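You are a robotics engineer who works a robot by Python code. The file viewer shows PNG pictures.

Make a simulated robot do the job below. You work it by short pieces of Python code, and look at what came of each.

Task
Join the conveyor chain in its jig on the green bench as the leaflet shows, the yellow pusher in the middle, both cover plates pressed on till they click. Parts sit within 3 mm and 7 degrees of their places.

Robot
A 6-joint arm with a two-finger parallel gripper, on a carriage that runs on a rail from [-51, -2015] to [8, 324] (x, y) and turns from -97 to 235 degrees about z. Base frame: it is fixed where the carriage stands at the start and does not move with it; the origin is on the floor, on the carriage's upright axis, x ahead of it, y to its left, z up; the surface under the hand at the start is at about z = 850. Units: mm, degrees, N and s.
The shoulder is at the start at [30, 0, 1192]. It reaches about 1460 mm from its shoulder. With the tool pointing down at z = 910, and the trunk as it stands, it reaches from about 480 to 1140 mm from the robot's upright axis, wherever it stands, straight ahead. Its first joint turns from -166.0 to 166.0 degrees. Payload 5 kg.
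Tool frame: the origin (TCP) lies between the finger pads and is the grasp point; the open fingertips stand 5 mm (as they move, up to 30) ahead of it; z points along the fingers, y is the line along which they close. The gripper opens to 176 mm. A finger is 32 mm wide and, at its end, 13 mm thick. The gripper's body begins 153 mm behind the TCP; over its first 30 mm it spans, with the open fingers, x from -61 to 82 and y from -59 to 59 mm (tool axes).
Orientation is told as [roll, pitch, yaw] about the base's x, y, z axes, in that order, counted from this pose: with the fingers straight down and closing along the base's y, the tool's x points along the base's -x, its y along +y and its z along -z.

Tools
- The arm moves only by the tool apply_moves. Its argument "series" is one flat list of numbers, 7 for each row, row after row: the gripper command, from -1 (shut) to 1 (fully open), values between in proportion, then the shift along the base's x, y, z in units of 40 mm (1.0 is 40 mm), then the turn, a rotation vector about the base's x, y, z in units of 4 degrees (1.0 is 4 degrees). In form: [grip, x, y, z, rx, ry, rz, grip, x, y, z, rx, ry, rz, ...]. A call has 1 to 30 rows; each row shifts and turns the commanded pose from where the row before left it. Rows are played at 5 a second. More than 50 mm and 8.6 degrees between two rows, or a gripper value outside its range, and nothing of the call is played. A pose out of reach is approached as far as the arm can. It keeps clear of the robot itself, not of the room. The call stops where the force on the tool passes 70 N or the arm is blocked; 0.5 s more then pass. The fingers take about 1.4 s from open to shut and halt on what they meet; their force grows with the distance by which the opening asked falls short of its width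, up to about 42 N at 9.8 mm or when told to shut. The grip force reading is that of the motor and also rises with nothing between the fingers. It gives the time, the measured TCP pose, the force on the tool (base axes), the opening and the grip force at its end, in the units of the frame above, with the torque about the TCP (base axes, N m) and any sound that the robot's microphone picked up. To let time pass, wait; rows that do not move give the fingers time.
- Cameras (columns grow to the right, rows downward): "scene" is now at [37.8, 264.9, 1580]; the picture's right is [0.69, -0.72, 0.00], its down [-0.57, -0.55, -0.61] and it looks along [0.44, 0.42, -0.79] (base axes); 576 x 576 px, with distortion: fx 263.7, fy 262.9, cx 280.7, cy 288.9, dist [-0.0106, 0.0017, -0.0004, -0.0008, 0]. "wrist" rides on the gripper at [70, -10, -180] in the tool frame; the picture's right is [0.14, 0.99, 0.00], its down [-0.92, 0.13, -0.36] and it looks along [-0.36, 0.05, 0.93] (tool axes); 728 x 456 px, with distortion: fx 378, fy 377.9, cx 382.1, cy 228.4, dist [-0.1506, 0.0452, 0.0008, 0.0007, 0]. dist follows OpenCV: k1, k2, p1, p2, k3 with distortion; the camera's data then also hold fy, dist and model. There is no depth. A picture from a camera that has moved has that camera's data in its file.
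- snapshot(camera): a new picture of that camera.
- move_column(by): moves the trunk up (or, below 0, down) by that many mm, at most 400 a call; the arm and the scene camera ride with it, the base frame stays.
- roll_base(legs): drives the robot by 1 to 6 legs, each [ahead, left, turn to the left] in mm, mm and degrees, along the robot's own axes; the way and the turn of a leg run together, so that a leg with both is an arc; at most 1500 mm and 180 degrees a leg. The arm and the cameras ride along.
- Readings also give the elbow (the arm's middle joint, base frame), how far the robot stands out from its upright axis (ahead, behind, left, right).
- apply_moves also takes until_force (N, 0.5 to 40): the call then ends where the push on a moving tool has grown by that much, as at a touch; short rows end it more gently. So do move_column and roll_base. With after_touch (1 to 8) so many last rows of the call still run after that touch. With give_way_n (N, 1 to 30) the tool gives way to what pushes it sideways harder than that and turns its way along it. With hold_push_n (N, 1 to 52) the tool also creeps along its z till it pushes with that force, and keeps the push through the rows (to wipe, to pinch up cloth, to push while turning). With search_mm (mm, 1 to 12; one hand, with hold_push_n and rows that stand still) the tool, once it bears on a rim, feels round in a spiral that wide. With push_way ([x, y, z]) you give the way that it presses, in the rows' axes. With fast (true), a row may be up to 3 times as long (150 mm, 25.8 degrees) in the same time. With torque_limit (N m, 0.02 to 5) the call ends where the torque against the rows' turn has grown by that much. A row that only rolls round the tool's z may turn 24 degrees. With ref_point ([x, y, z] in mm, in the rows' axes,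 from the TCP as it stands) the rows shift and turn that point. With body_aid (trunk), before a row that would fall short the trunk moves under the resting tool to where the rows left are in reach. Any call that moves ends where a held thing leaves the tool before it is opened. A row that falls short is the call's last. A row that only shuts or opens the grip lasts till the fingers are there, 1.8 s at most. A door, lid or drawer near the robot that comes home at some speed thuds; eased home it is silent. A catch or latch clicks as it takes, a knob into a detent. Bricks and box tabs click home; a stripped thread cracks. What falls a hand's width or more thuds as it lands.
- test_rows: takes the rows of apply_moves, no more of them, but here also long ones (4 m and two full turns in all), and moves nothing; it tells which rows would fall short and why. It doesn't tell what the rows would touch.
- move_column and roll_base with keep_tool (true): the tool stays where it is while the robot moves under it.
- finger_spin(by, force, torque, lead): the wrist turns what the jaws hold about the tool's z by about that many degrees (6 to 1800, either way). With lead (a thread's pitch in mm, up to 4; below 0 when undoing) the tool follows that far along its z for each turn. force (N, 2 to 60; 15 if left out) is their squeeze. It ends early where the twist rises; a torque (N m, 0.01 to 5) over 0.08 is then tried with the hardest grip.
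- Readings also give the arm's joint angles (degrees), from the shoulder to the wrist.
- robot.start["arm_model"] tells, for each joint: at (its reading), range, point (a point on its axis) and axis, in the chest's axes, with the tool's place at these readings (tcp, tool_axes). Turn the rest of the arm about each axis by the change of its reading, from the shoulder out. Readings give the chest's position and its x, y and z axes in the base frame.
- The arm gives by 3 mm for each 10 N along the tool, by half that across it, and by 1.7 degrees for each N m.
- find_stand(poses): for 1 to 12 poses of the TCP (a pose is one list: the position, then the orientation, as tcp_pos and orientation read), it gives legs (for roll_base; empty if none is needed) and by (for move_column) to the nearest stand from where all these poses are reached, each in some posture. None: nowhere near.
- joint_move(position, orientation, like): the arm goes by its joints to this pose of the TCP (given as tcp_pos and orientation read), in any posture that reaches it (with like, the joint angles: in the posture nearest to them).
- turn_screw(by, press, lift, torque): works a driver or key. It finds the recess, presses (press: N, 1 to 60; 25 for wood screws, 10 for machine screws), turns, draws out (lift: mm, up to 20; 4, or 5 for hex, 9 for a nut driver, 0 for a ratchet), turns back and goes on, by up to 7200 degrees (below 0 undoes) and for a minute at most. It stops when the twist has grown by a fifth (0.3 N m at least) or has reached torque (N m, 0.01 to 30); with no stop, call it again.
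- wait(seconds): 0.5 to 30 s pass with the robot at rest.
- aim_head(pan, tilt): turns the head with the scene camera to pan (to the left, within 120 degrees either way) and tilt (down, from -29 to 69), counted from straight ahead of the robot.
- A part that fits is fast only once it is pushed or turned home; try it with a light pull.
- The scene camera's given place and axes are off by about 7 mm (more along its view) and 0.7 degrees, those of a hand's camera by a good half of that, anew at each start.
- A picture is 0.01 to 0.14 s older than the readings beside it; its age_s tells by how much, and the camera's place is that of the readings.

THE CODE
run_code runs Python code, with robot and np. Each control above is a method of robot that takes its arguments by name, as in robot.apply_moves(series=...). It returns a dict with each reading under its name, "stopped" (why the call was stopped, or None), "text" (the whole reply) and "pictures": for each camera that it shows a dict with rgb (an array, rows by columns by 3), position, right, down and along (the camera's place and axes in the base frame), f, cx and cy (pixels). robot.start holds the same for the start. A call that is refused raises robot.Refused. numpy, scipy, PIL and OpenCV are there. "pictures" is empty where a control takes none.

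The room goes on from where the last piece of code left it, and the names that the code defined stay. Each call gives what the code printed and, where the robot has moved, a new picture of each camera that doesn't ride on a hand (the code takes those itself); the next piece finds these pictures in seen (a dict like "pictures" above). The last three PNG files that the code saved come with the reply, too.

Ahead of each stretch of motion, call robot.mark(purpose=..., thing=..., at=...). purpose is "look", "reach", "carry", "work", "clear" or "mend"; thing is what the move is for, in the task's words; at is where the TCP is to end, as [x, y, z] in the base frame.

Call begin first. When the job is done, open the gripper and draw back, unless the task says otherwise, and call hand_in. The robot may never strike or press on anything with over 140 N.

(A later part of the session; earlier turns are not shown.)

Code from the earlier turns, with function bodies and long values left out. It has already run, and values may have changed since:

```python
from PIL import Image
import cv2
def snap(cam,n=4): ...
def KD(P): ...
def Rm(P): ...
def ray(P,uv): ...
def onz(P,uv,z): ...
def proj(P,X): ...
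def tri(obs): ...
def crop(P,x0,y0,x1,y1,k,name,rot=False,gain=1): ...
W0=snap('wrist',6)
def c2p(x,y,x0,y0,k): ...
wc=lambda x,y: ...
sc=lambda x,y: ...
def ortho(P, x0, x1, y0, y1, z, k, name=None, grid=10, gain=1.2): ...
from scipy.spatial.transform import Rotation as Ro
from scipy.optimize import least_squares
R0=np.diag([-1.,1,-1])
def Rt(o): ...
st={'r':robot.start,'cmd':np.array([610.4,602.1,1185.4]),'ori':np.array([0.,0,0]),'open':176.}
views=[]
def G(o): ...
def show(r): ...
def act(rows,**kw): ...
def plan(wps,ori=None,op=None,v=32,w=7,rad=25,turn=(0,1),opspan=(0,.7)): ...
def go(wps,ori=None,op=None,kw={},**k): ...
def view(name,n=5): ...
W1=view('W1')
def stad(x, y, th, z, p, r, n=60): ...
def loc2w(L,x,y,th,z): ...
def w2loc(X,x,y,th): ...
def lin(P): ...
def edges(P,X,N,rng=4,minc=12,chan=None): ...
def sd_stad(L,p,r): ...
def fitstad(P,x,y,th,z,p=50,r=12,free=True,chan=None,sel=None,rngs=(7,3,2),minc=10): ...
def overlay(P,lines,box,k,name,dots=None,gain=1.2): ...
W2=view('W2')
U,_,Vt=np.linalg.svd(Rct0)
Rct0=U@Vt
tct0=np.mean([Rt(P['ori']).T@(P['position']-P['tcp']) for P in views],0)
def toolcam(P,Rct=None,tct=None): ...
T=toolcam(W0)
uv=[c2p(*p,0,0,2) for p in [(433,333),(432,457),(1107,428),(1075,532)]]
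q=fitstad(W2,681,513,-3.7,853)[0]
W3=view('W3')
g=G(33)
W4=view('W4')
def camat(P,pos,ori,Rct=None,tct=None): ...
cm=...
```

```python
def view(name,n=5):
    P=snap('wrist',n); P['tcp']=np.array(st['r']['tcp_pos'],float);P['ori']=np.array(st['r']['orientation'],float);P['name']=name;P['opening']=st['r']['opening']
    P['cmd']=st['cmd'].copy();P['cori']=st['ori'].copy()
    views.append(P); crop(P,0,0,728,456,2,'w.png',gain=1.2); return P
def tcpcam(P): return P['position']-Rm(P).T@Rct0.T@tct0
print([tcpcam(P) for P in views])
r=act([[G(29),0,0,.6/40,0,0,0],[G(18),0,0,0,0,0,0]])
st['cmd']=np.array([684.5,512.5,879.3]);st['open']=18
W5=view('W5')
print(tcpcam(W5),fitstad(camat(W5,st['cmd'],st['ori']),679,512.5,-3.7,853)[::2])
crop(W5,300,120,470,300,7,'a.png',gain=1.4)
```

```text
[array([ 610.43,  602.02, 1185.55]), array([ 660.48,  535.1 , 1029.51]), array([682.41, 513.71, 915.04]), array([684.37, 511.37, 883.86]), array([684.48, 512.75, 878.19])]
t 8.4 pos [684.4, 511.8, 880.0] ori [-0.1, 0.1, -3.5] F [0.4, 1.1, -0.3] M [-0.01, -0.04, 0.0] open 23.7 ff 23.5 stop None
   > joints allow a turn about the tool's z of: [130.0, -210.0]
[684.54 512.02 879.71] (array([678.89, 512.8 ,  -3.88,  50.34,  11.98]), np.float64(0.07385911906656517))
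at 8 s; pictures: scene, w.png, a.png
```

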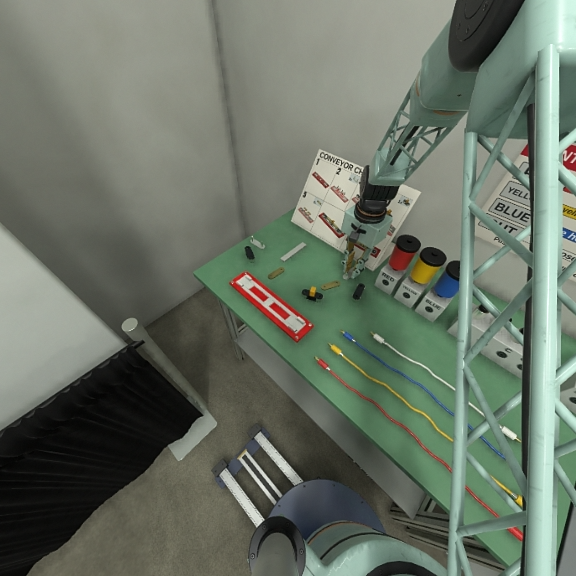

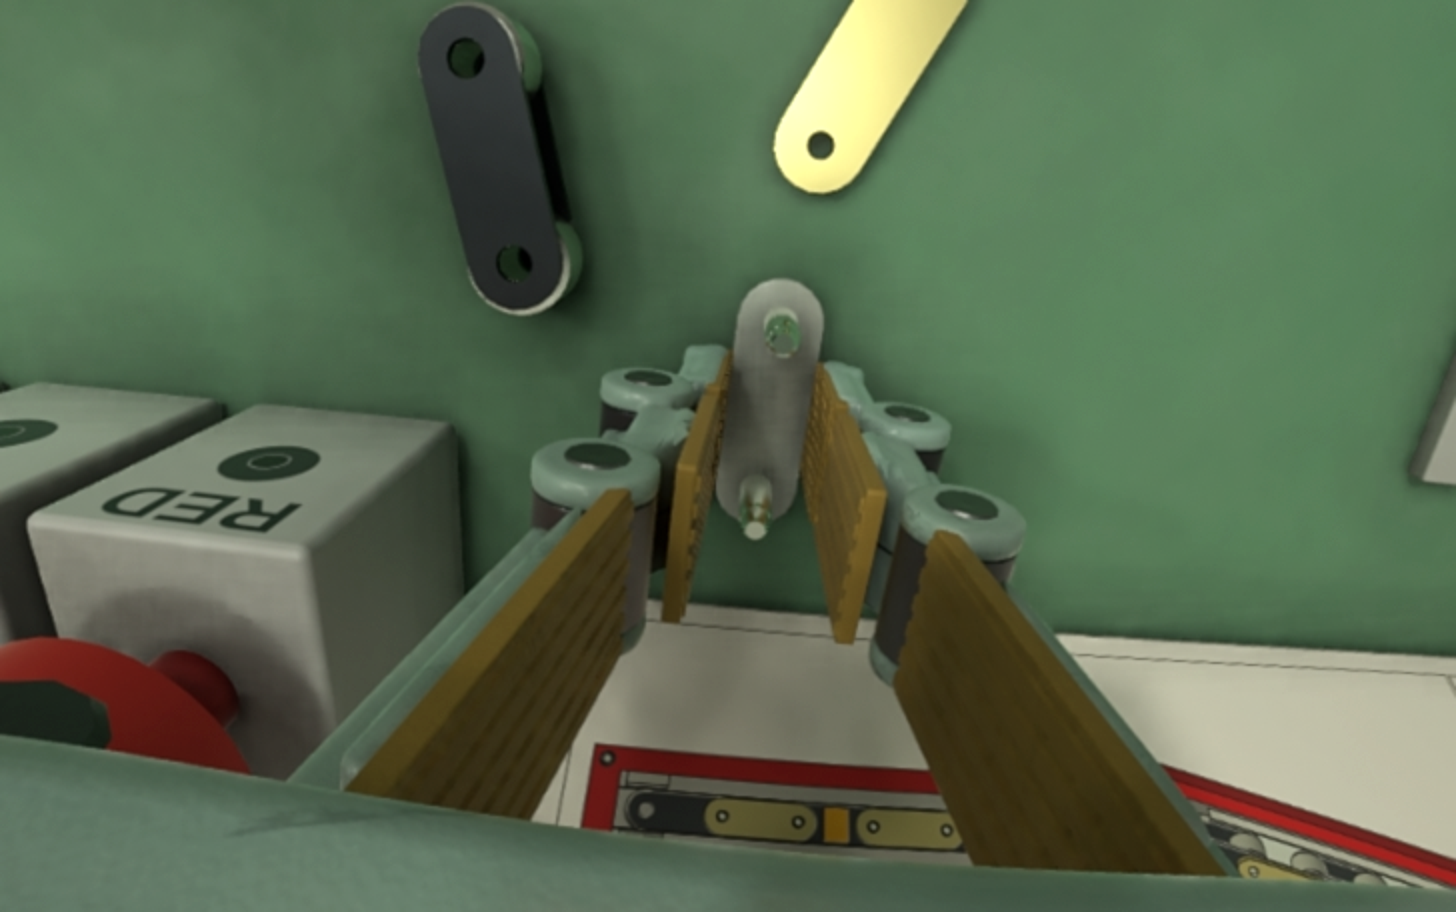

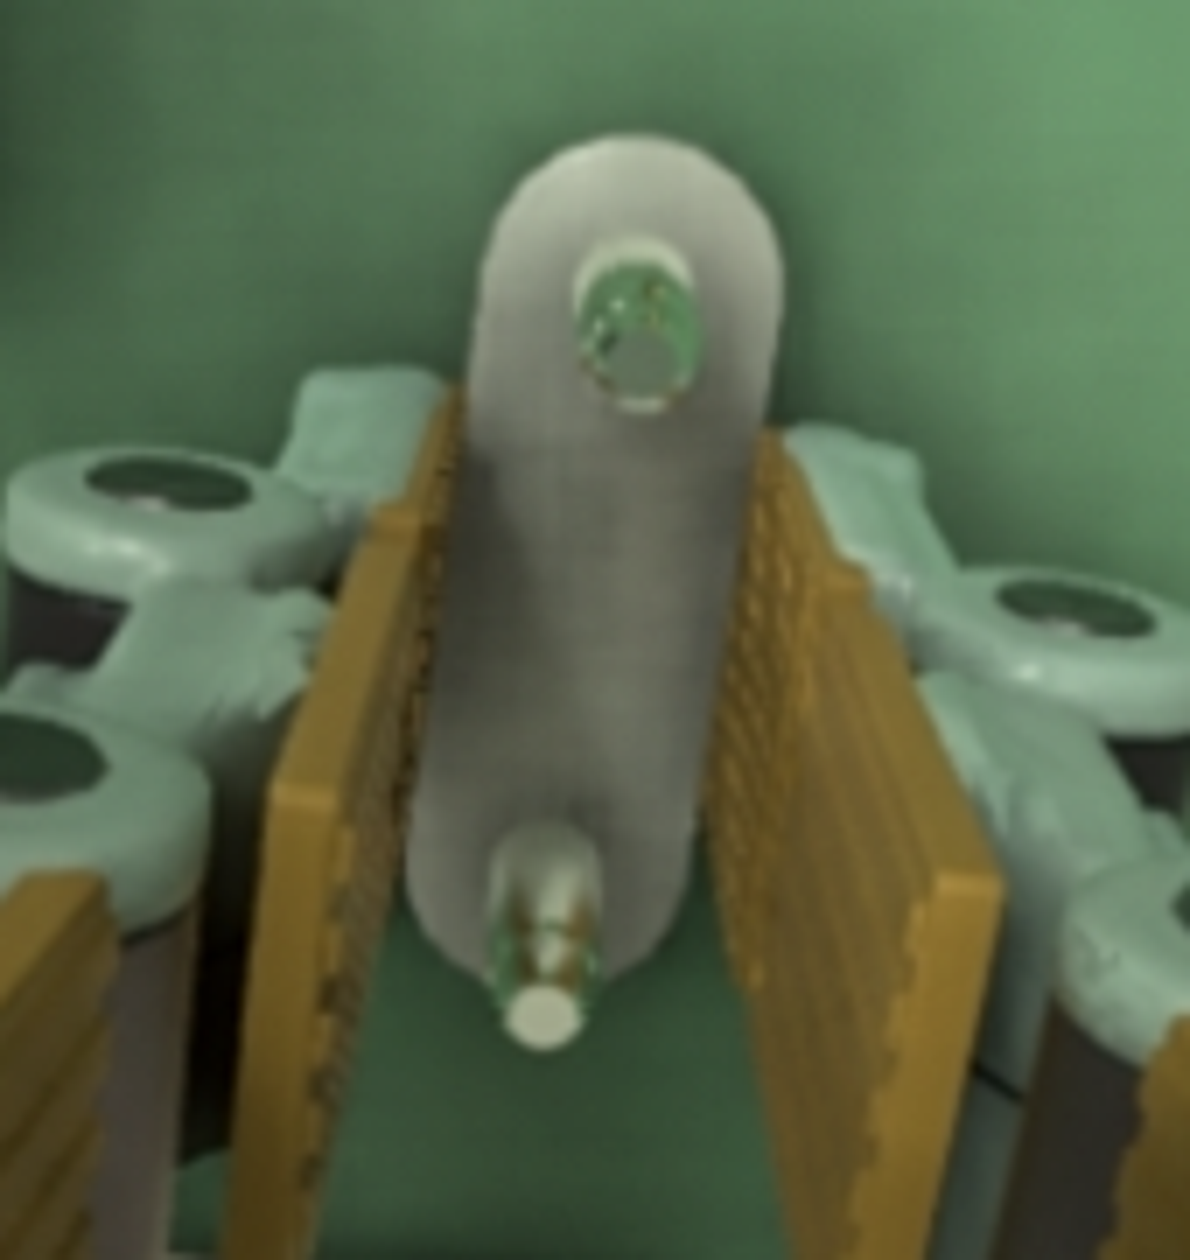

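```python
robot.mark(purpose='carry',thing='first pin plate',at=[384,588,888])
go([[680,513,948],[400,584,948],[384,588,922]],ori=89,turn=(.12,.9),rad=40,v=36)
W6=view('W6')
print(tcpcam(W6))
ortho(camat(W6,st['cmd'],st['ori']),320,450,440,820,860,4,'a.png')
```

```text
t 12.9 pos [385.2, 590.1, 922.6] ori [0.1, -0.1, 88.8] F [-0.7, -0.1, -0.9] M [0.04, -0.03, -0.03] open 23.7 ff 23.3 stop None
   > joints allow a turn about the tool's z of: [200.0, -140.0]
[383.69 589.88 921.16]
at 13 s; pictures: scene, w.png, a.png
```

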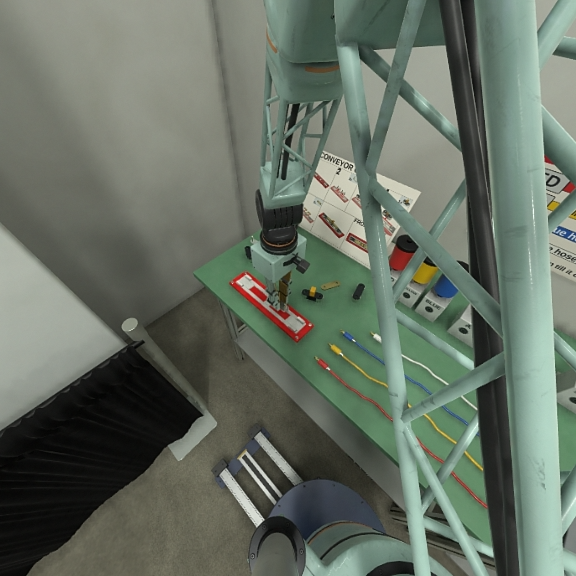

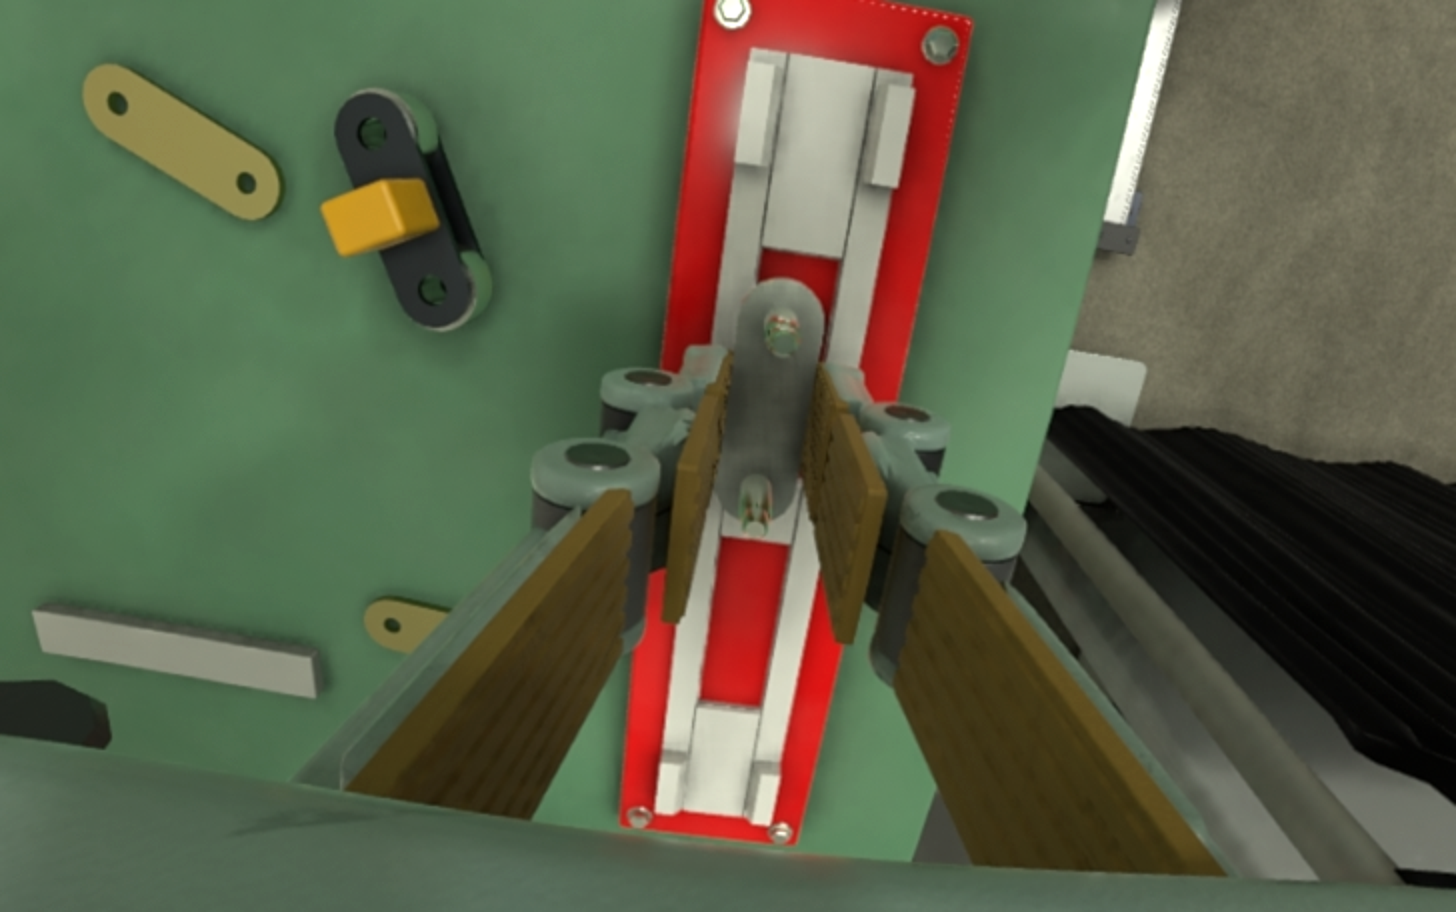

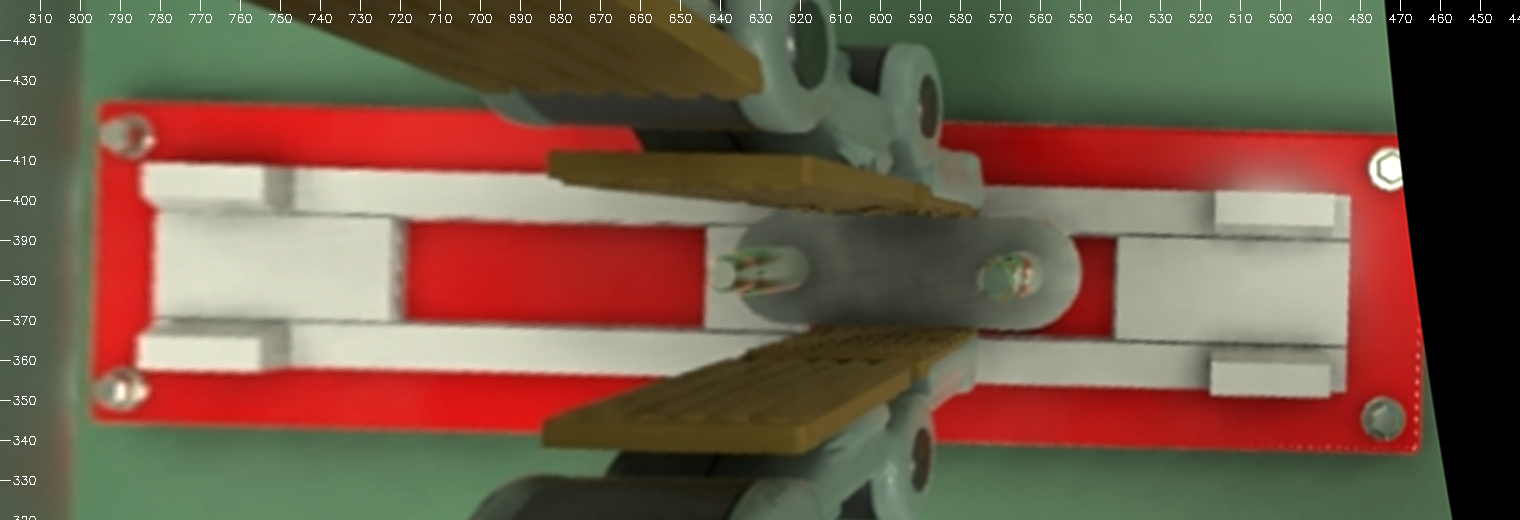

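```python
def circ(x,y,z,r,n=32):
    a=np.linspace(0,2*np.pi,n,endpoint=False);N=np.c_[np.cos(a),np.sin(a),0*a];return np.array([x,y,z])+r*N,N
def fitcirc(P,x,y,z,r,rngs=(3,2,1.5),chan=None,minc=4):
    q=np.array([x,y,r],float)
    for rng in rngs:
        X,N=circ(q[0],q[1],z,q[2]);e,_=edges(P,X,N,rng,minc,chan)
        if len(e)<12: return None
        E=onz(P,e,z);s=least_squares(lambda a:np.hypot(E[:,0]-a[0],E[:,1]-a[1])-a[2],q,loss='cauchy',f_scale=.2);q=s.x
    return q,proj(P,[q[0],q[1],z]),np.median(np.abs(s.fun))
obs={}
def addc(name,P,uv2,z,r,chan=None):
    X=onz(P,c2p(*uv2,0,0,2),z);f=fitcirc(P,X[0],X[1],z,r,chan=chan)
    print(name,P['name'],f and (f[0],round(f[2],2)))
    if f: obs.setdefault(name,{})[P['name']]=f[1]
hc=[-1,-.5,0]
for P,a,b in [(W0,(686,197),(644,260)),(W1,(808,116),(747,211)),(W2,(899,14),(809,160)),(W4,None,(820,145)),(W5,None,(820,145)),(W6,(246,183),(117,103))]:
    if a: addc('c2a',P,a,853,3.6,hc)
    addc('c2b',P,b,853,3.6,hc)
addc('c2b',W3,(proj(W3,[605.5,520.3,853])+.5)*2,853,3.6,hc)
for P,b in [(W0,(949,167)),(W1,(1183,73)),(W6,(392,625))]: addc('c1b',P,b,853,3.6,hc)
addc('scr',W0,(1106,19),860,5,[0,1,1]);addc('scr',W6,(639,817),860,5,[0,1,1])
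crop(W6,330,0,500,170,8,'a.png');crop(W6,300,250,440,430,7,'b.png')
```

```text
c2a W0 (array([563.85, 542.92,   3.13]), np.float64(0.04))
c2b W0 (array([608.5 , 520.22,   3.12]), np.float64(0.06))
c2a W1 (array([563.74, 544.1 ,   3.37]), np.float64(0.05))
c2b W1 (array([608.3 , 521.37,   3.44]), np.float64(0.05))
c2a W2 (array([562.48, 544.22,   3.56]), np.float64(0.03))
c2b W2 (array([606.98, 521.49,   3.53]), np.float64(0.02))
c2b W4 (array([606.  , 521.05,   3.55]), np.float64(0.02))
c2b W5 (array([606.13, 520.27,   3.57]), np.float64(0.03))
c2a W6 (array([565.1 , 537.77,   3.56]), np.float64(0.02))
c2b W6 (array([609.29, 515.13,   3.56]), np.float64(0.02))
c2b W3 (array([605.42, 520.16,   3.54]), np.float64(0.02))
c1b W0 (array([520.25, 710.65,   3.35]), np.float64(0.05))
c1b W1 (array([520.44, 711.81,   3.48]), np.float64(0.04))
c1b W6 (array([522.87, 706.27,   3.48]), np.float64(0.05))
scr W0 (array([413.49, 790.03,   5.58]), np.float64(0.11))
scr W6 (array([416.38, 788.82,   5.89]), np.float64(0.19))
at 13 s; pictures: a.png, b.png
```

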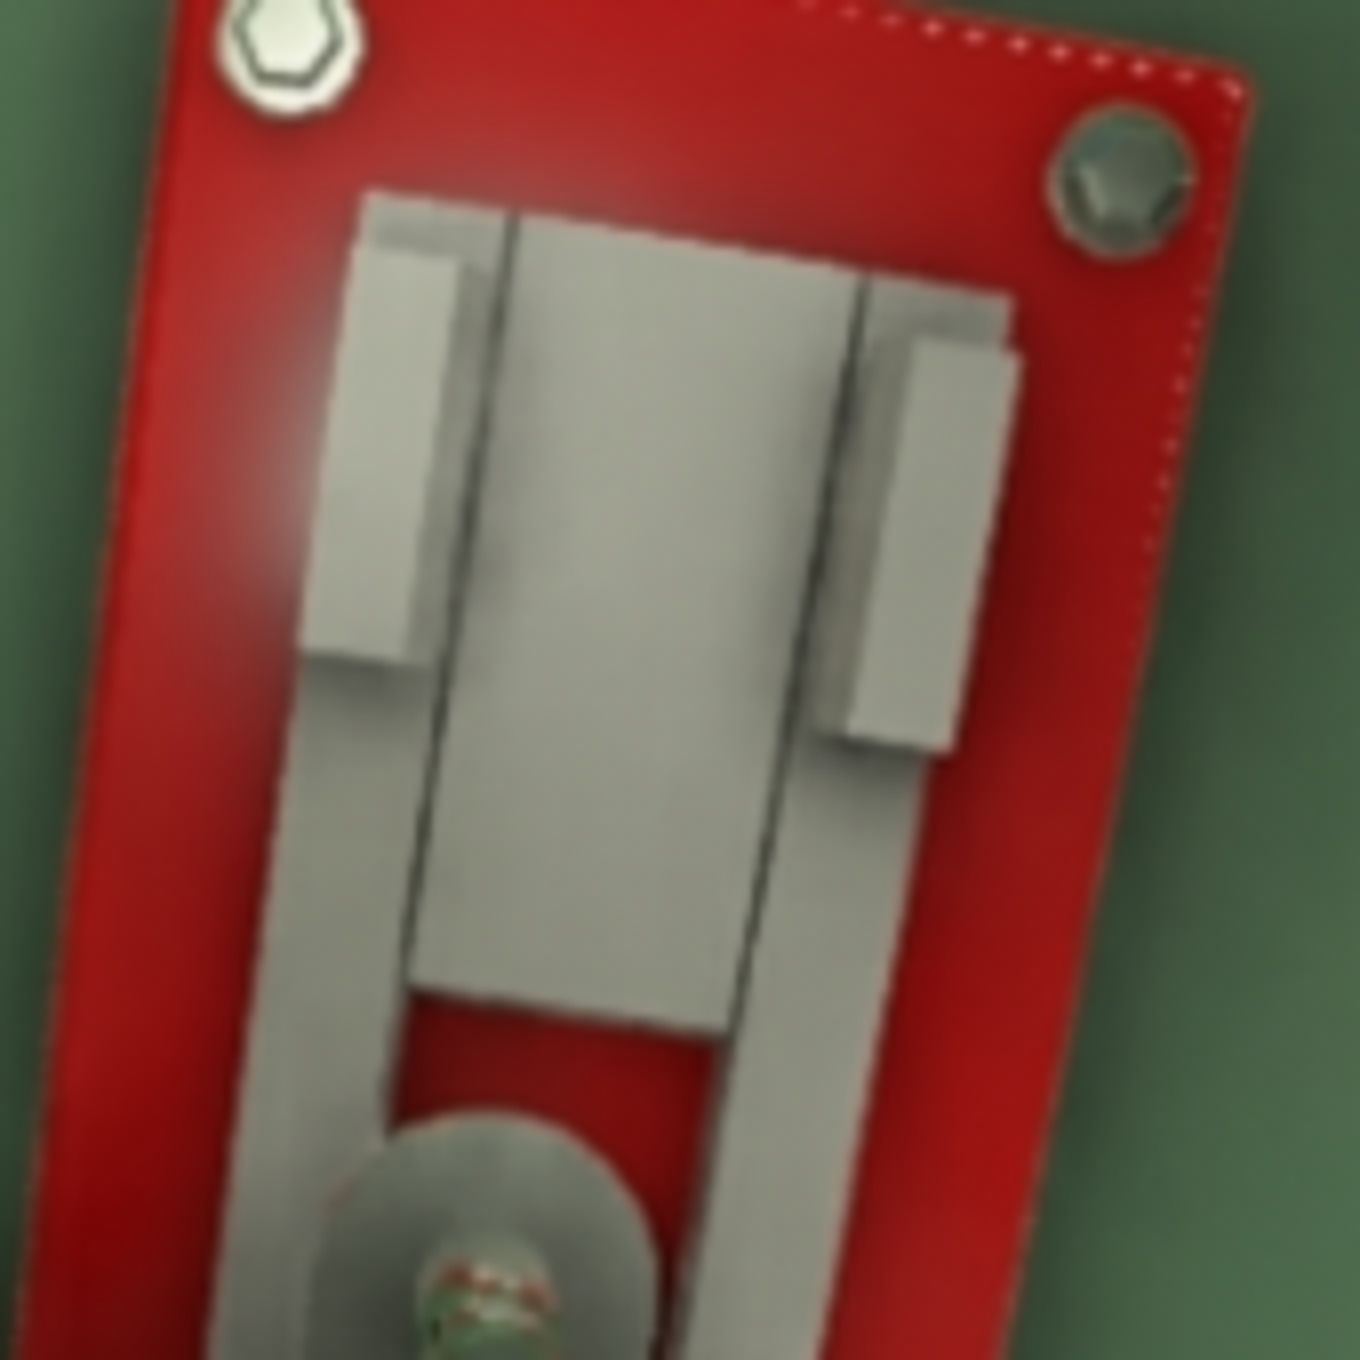

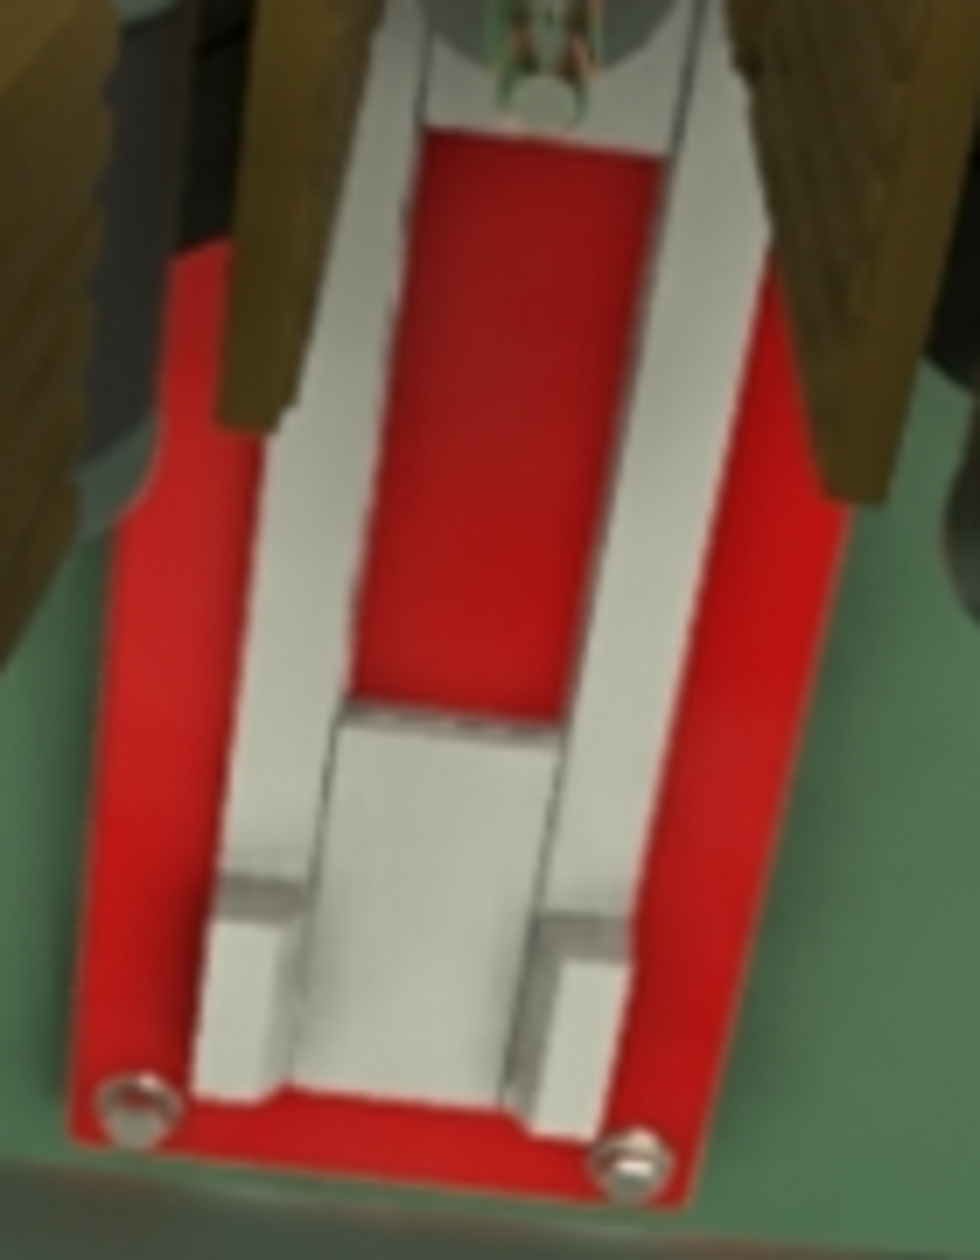

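```python
def prior(P):
    o2=Ro.from_matrix(Rm(P).T@Rct0.T@R0).as_euler('xyz',degrees=True);o2[2]+=360*round((P['cori'][2]-o2[2])/360)
    o1=P['ori'].copy();o1[2]+=360*round((P['cori'][2]-o1[2])/360)
    return np.r_[.4*P['tcp']+.35*tcpcam(P)+.25*P['cmd'],(o1+o2)/2]
def ext(a): return Ro.from_rotvec(a[3:6],degrees=True).as_matrix()@Rct0,tct0+a[:3]
def BA():
    names=[k for k in obs if len(obs[k])>1 and k!='scr'];VV=[P for P in views if any(P['name'] in obs[k] for k in names)];V={P['name']:i for i,P in enumerate(VV)}
    pr=np.array([prior(P) for P in VV])
    X0=np.array([tri([(VV[V[n]],u) for n,u in obs[k].items()])[0] for k in names])
    def f(a):
        R,t=ext(a);dp=a[6:6+6*len(VV)].reshape(-1,6);X=a[6+6*len(VV):].reshape(-1,3)
        C=[camat(P,pr[i,:3]+dp[i,:3],pr[i,3:]+dp[i,3:],R,t) for i,P in enumerate(VV)]
        r=[a[:3]/4,a[3:6]/.4,(dp/[.45,.45,.45,.05,.05,.05]).ravel()]
        for j,k in enumerate(names):
            for n,u in obs[k].items(): r.append((proj(C[V[n]],X[j])-u)/.12)
        return np.concatenate(r)
    s=least_squares(f,np.r_[np.zeros(6+6*len(VV)),X0.ravel()],loss='soft_l1')
    print('ext',s.x[:6],'sd',np.sqrt(np.diag(np.linalg.inv(s.jac.T@s.jac)))[:6],'cost',s.cost,len(s.fun)-len(s.x))
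    dp=s.x[6:6+6*len(VV)].reshape(-1,6)
    for i,P in enumerate(VV): P['pose']=pr[i]+dp[i];print(P['name'],P['pose']-np.r_[P['cmd'],P['cori']],dp[i])
    for k,X in zip(names,s.x[6+6*len(VV):].reshape(-1,3)): print(k,X)
    return s.x[:6]
EX=BA()
def cal(P):
    p=P.get('pose',prior(P));return camat(P,p[:3],p[3:],*ext(EX))
for z in (852,854,856):
    print(z,[fitstad(cal(P),684,512.5,-3.7,z)[0] for P in (W2,W4,W5)],W5['pose'])
```

```text
ext [-6.64 -0.14 -0.04  0.07  0.43 -0.18] sd [0.91 1.26 4.   0.14 0.13 0.41] cost 5.563581896496116 19
W0 [ 0.1   0.21 -0.01 -0.01 -0.03  0.01] [ 0.09  0.23 -0.06  0.02 -0.01 -0.02]
W1 [-0.39 -0.28 -0.43  0.    0.09  0.31] [-0.56 -0.51 -0.02 -0.01  0.01  0.02]
W2 [0.9  0.24 0.13 0.01 0.24 0.19] [-0.35 -0.08  0.   -0.    0.    0.01]
W3 [ 0.72 -0.41 -0.33 -0.04  0.23  0.21] [ 0.73  0.11 -0.01  0.   -0.   -0.  ]
W4 [ 0.24  0.18 -0.34 -0.08  0.13  0.21] [ 0.01 -0.35 -0.02 -0.   -0.    0.  ]
W5 [ 0.14  0.16  0.44 -0.11  0.12  0.23] [ 0.17  0.61  0.02  0.   -0.   -0.01]
W6 [ 0.36  1.52  0.04  0.06 -0.12 -0.21] [-0.02  0.02  0.09 -0.    0.    0.  ]
c2a [566.64 542.82 853.3 ]
c2b [611.24 520.26 853.24]
c1b [522.75 710.21 853.75]
852 [array([684.05, 511.92,  -3.39,  50.13,  12.02]), array([683.97, 511.91,  -3.5 ,  50.03,  12.02]), array([684.22, 512.42,  -3.5 ,  50.37,  12.03])] [684.64 512.66 879.74  -0.11   0.12  -3.47]
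854 [array([683.51, 511.87,  -3.39,  49.72,  11.92]), array([683.37, 511.86,  -3.5 ,  49.55,  11.91]), array([683.62, 512.36,  -3.5 ,  49.89,  11.92])] [684.64 512.66 879.74  -0.11   0.12  -3.47]
856 [array([682.98, 511.83,  -3.39,  49.31,  11.82]), array([682.77, 511.81,  -3.5 ,  49.07,  11.79]), array([683.02, 512.31,  -3.5 ,  49.41,  11.8 ])] [684.64 512.66 879.74  -0.11   0.12  -3.47]
at 13 s; pictures: none, as the robot has not moved
```

```python
def ortho_loc(P,x,y,th,z,u0,u1,v0,v1,k,name=None,gain=1.2,lines=(),grid=10):
    us=u0+(np.arange(int((u1-u0)*k))+.5)/k; vs=v1-(np.arange(int((v1-v0)*k))+.5)/k
    Uu,Vv=np.meshgrid(us,vs);uv=proj(P,loc2w(np.c_[Uu.ravel(),Vv.ravel()],x,y,th,z)).reshape(Uu.shape+(2,)).astype(np.float32)
    im=np.clip(cv2.remap(P['rgb'],uv[...,0],uv[...,1],cv2.INTER_CUBIC)*float(gain),0,255).astype(np.uint8)
    for L in lines: cv2.polylines(im,[np.round((np.c_[(L[:,0]-u0)*k,(v1-L[:,1])*k]-.5)*16).astype(np.int32)],True,(0,120,255),1,cv2.LINE_AA,4)
    for u in np.arange(np.ceil(u0/grid)*grid,u1,grid):
        c=int((u-u0)*k);cv2.line(im,(c,0),(c,8),(255,255,255),1);cv2.putText(im,'%d'%u,(c-10,20),0,.35,(255,255,255),1)
    for v in np.arange(np.ceil(v0/grid)*grid,v1,grid):
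        c=int((v1-v)*k);cv2.line(im,(0,c),(8,c),(255,255,255),1);cv2.putText(im,'%d'%v,(10,c+4),0,.35,(255,255,255),1)
    if name: Image.fromarray(im).save(name)
    return im
def seg(P,J,z,a,b,n,rng=5,chan=(0,.7,.7),minc=5):
    L=np.linspace(a,b,max(6,int(np.hypot(*(np.array(a)-b))/1.5)));X=loc2w(L,*J,z);N=loc2w(np.tile(n,(len(L),1)),0,0,J[2],0)
    e,_=edges(P,X,N,rng,minc,chan)
    return w2loc(onz(P,e,z),*J) if len(e)>1 else np.full((1,2),np.nan)
C=cal(W6)
for z in (858,860,862):
    J=np.array([380.5,635.,88.5])
    for it in range(3):
        A=[seg(C,J,z,(u0,s*24.5),(u1,s*24.5),(0,s)) for u0,u1 in [(-110,-62),(50,110)] for s in (1,-1)]
        m=[np.nanmedian(a,0) for a in A];va=(m[0]+m[1])/2;vb=(m[2]+m[3])/2
        Bq=[np.nanmedian(seg(C,J,z,(u,-9),(u,9),(n,0))[:,0]) for u,n in [(-149,-1),(-88.5,1),(11.5,1),(149,1)]]
        du=(Bq[0]+Bq[3])/2
        J=np.r_[loc2w([du,(va[1]+vb[1])/2],*J,0)[0,:2],J[2]+np.degrees((vb[1]-va[1])/(vb[0]-va[0]))]
    print(z,J,[round(a[1],2) for a in m],np.array(Bq),Bq[2]-Bq[1])
ortho_loc(C,*J,862,-170,0,-42,42,9,'a.png');ortho_loc(C,*J,862,0,170,-42,42,9,'b.png')
for P in (W5,W6):
    print(fitstad(camat(P,[0,0,0],[0,0,0],*ext(EX)),-1,0,0,-26.5,rngs=(3,2),minc=4)[::2])
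```

```text
code17:23: RuntimeWarning: All-NaN slice encountered
  Bq=[np.nanmedian(seg(C,J,z,(u,-9),(u,9),(n,0))[:,0]) for u,n in [(-149,-1),(-88.5,1),(11.5,1),(149,1)]]
code17:22: RuntimeWarning: All-NaN slice encountered
  m=[np.nanmedian(a,0) for a in A];va=(m[0]+m[1])/2;vb=(m[2]+m[3])/2
858 [nan nan nan] [np.float64(nan), np.float64(nan), np.float64(nan), np.float64(nan)] [nan nan nan nan] nan
860 [nan nan nan] [np.float64(nan), np.float64(nan), np.float64(nan), np.float64(nan)] [nan nan nan nan] nan
862 [nan nan nan] [np.float64(nan), np.float64(nan), np.float64(nan), np.float64(nan)] [nan nan nan nan] nan
(array([-0.68, -0.26, -0.02, 50.19, 11.95]), np.float64(0.07992037479669456))
(array([-0.91, -0.2 , -0.22, 50.25, 11.99]), np.float64(0.13284646961100322))
at 13 s; pictures: a.png, b.png
```

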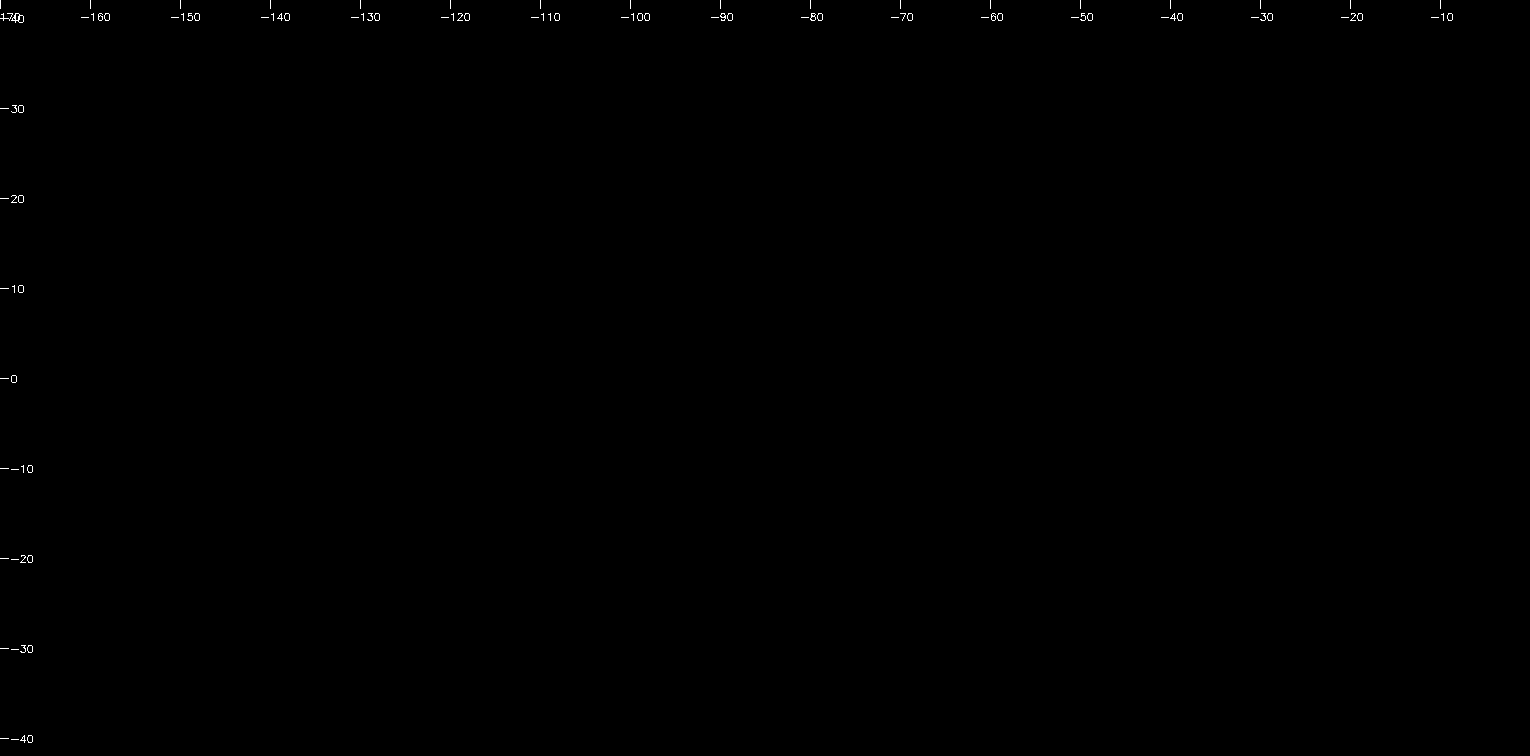

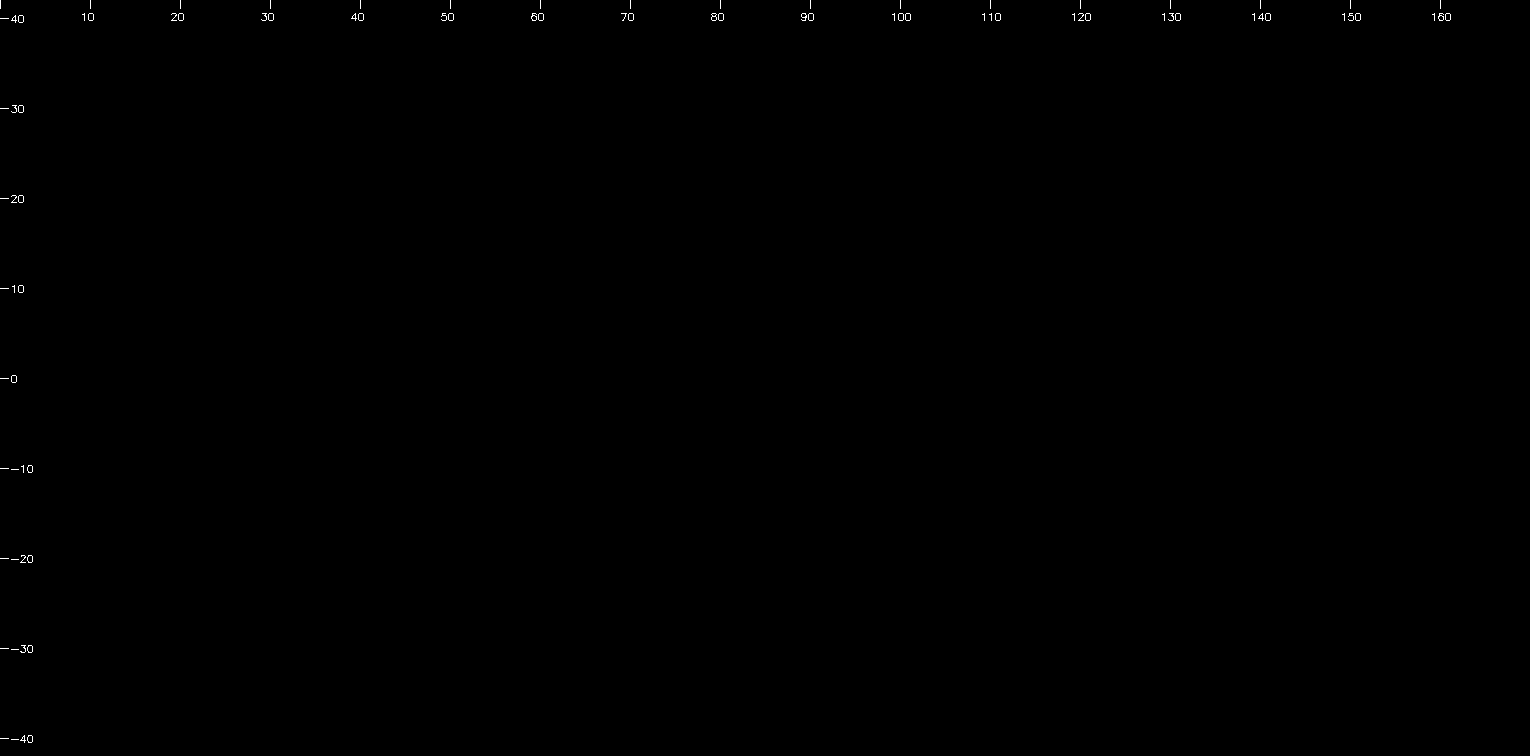

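```python
for z in (858,860,862):
    cs=onz(C,[c2p(365,190,330,0,8),c2p(1016,298,330,0,8),c2p(288,1086,300,250,7),c2p(503,1110,300,250,7)],z)
    J=np.r_[cs.mean(0)[:2],88.5]
    for it in range(3):
        A=[seg(C,J,z,(u0,s*24.5),(u1,s*24.5),(0,s)) for u0,u1 in [(-110,-62),(60,110)] for s in (1,-1)]
        m=[np.nanmedian(a,0) for a in A];va=(m[0]+m[1])/2;vb=(m[2]+m[3])/2
        Bq=[np.nanmedian(seg(C,J,z,(u,-9),(u,9),(n,0))[:,0]) for u,n in [(-149,-1),(-89.5,1),(11.5,1),(149,1)]]
        du=(Bq[0]+Bq[3])/2
        J=np.r_[loc2w([du,(va[1]+vb[1])/2],*J,0)[0,:2],J[2]+np.degrees((vb[1]-va[1])/(vb[0]-va[0]))]
    print(z,J,np.array(m)[:,1],np.array(Bq),Bq[2]-Bq[1])
ortho_loc(C,*J,862,-170,0,-42,42,9,'a.png');ortho_loc(C,*J,862,0,170,-42,42,9,'b.png')
```

```text
858 [380.79 638.74  88.53] [ 24.99 -24.98  25.02 -25.02] [-149.78  -91.16   11.94  149.78] 103.10583474140628
860 [380.89 637.82  88.53] [ 24.77 -24.77  24.83 -24.83] [-148.57  -90.4    11.84  148.57] 102.2469856419131
862 [381.   636.89  88.53] [ 24.58 -24.58  24.62 -24.62] [-147.35  -89.65   11.74  147.35] 101.3980787004418
at 13 s; pictures: a.png, b.png
```

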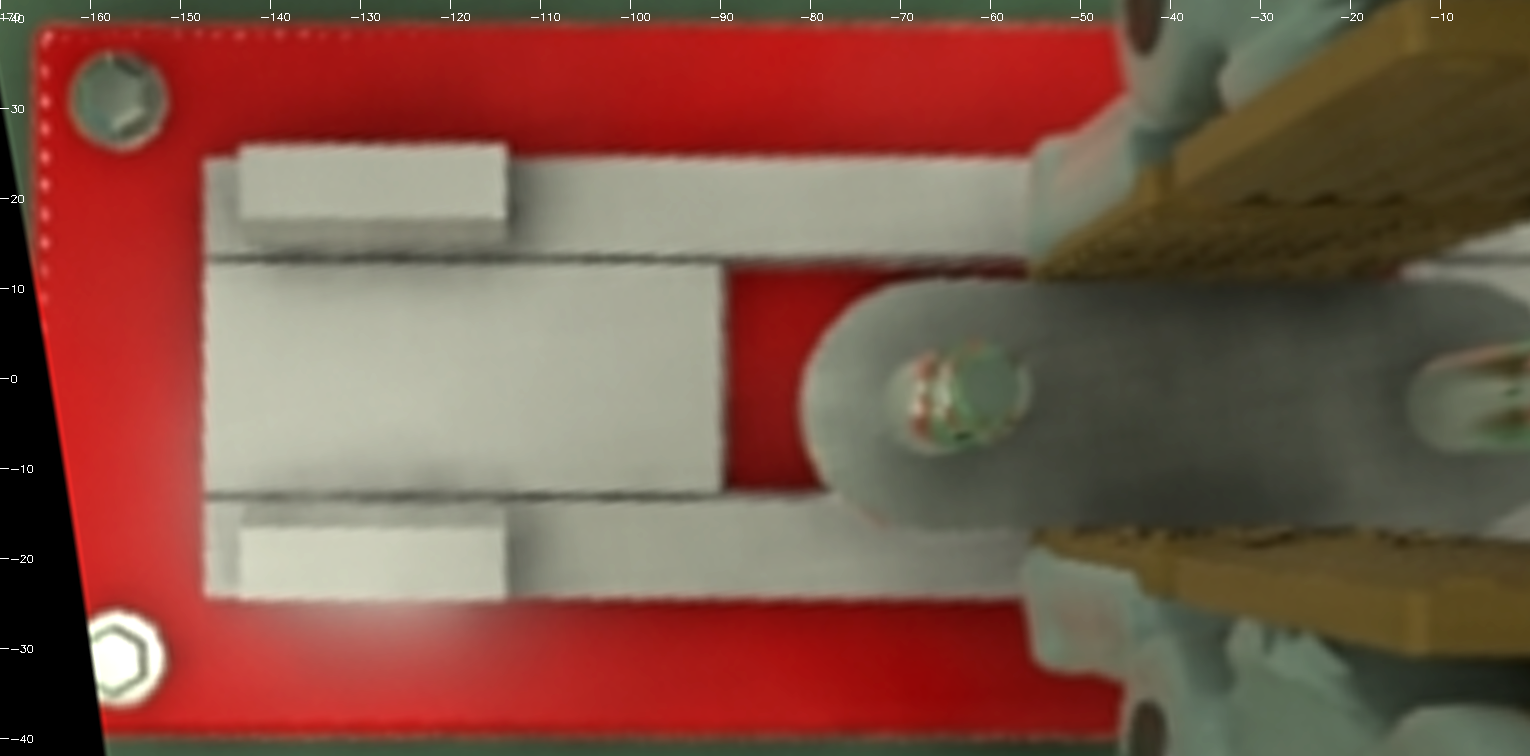

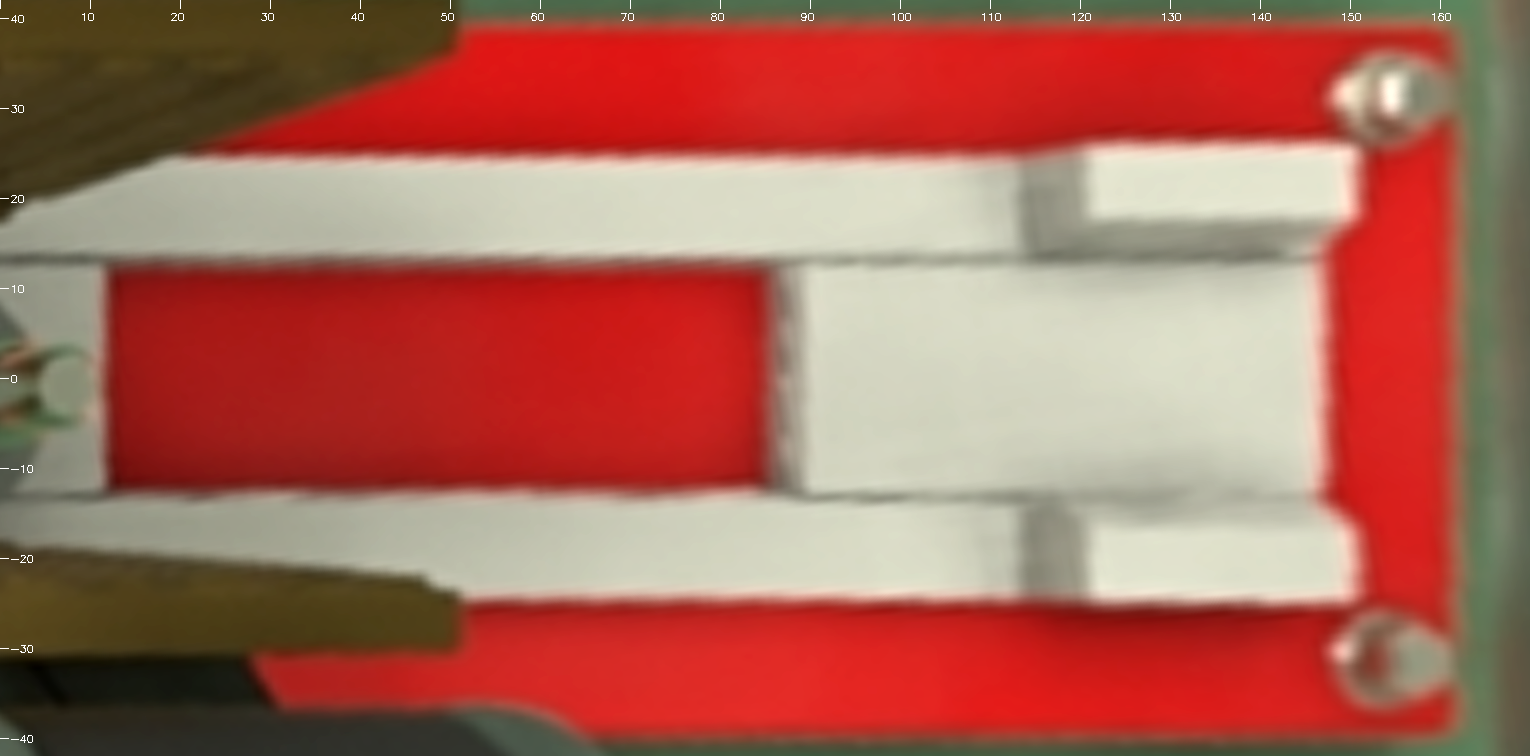

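```python
print(tri([(cal(W0),obs['scr']['W0']),(cal(W6),obs['scr']['W6'])]),tri([(cal(W0),wc(1314,72)),(cal(W6),c2p(70,1140,300,250,7))]))
robot.mark(purpose='carry',thing='first pin plate',at=[379.6,586,894])
go([[379.8,586,910],[379.6,585.8,902]],ori=88.6,v=10)
W7=view('W7')
print(prior(W7))
def jigfit(C,z,J,half=145.5,segs=[(-110,-75),(60,110)],ends=None):
    J=np.array(J,float)
    ends=ends or [(-half,-1),(-88.5,1),(11.6,1),(half,1)]
    for rng in (5,3,2):
        A=[seg(C,J,z,(u0,s*24.3),(u1,s*24.3),(0,s),rng) for u0,u1 in segs for s in (1,-1)]
        m=[np.nanmedian(a,0) for a in A];va=(m[0]+m[1])/2;vb=(m[2]+m[3])/2
        Bq=np.array([np.nanmedian(seg(C,J,z,(u,-9),(u,9),(n,0),5)[:,0]) for u,n in ends])
        du=np.nanmean(Bq-[e[0] for e in ends]); sl=(vb[1]-va[1])/(vb[0]-va[0])
        J=np.r_[loc2w([du,va[1]-sl*va[0]],*J,0)[0,:2],J[2]+np.degrees(sl)]
    return J,np.array(m)[:,1],Bq
for z in (863,865,867):
    for P in (W6,W7): print(z,P['name'],jigfit(cal(P),z,[381.15,635.5,88.5]))
crop(W7,300,100,470,300,7,'a.png',gain=1.3)
```

```text
(array([416.27, 788.68, 863.01]), [0.07, 0.07]) (array([424.36, 799.09, 860.68]), [0.49, 0.49])
t 14.1 pos [379.4, 585.3, 902.0] ori [0.2, 0.0, 88.8] F [0.4, 0.2, -0.7] M [0.02, -0.06, -0.01] open 23.7 ff 23.7 stop None
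   > joints allow a turn about the tool's z of: [200.0, -140.0]
[379.23 586.29 901.43   0.14  -0.02  88.77]
863 W6 (array([381.05, 636.26,  88.53]), array([ 24.46, -24.46,  24.52, -24.52]), array([-146.57,  -89.11,   11.87,  146.91]))
code19:13: RuntimeWarning: All-NaN slice encountered
  Bq=np.array([np.nanmedian(seg(C,J,z,(u,-9),(u,9),(n,0),5)[:,0]) for u,n in ends])
863 W7 (array([381.28, 636.47,  88.5 ]), array([ 24.47, -24.47,  24.57, -24.57]), array([-146.19,  -88.67,   12.46,     nan]))
865 W6 (array([381.15, 635.5 ,  88.52]), array([ 24.24, -24.24,  24.32, -24.32]), array([-145.52,  -88.52,   11.61,  145.53]))
865 W7 (array([381.36, 636.11,  88.5 ]), array([ 24.24, -24.24,  24.35, -24.35]), array([-145.53,  -88.54,   11.67,     nan]))
867 W6 (array([381.26, 634.74,  88.52]), array([ 24.05, -24.05,  24.11, -24.11]), array([-144.46,  -87.93,   11.35,  144.14]))
867 W7 (array([381.44, 635.75,  88.5 ]), array([ 24.01, -24.02,  24.12, -24.12]), array([-144.88,  -88.4 ,   10.88,     nan]))
at 14 s; pictures: scene, w.png, a.png
```

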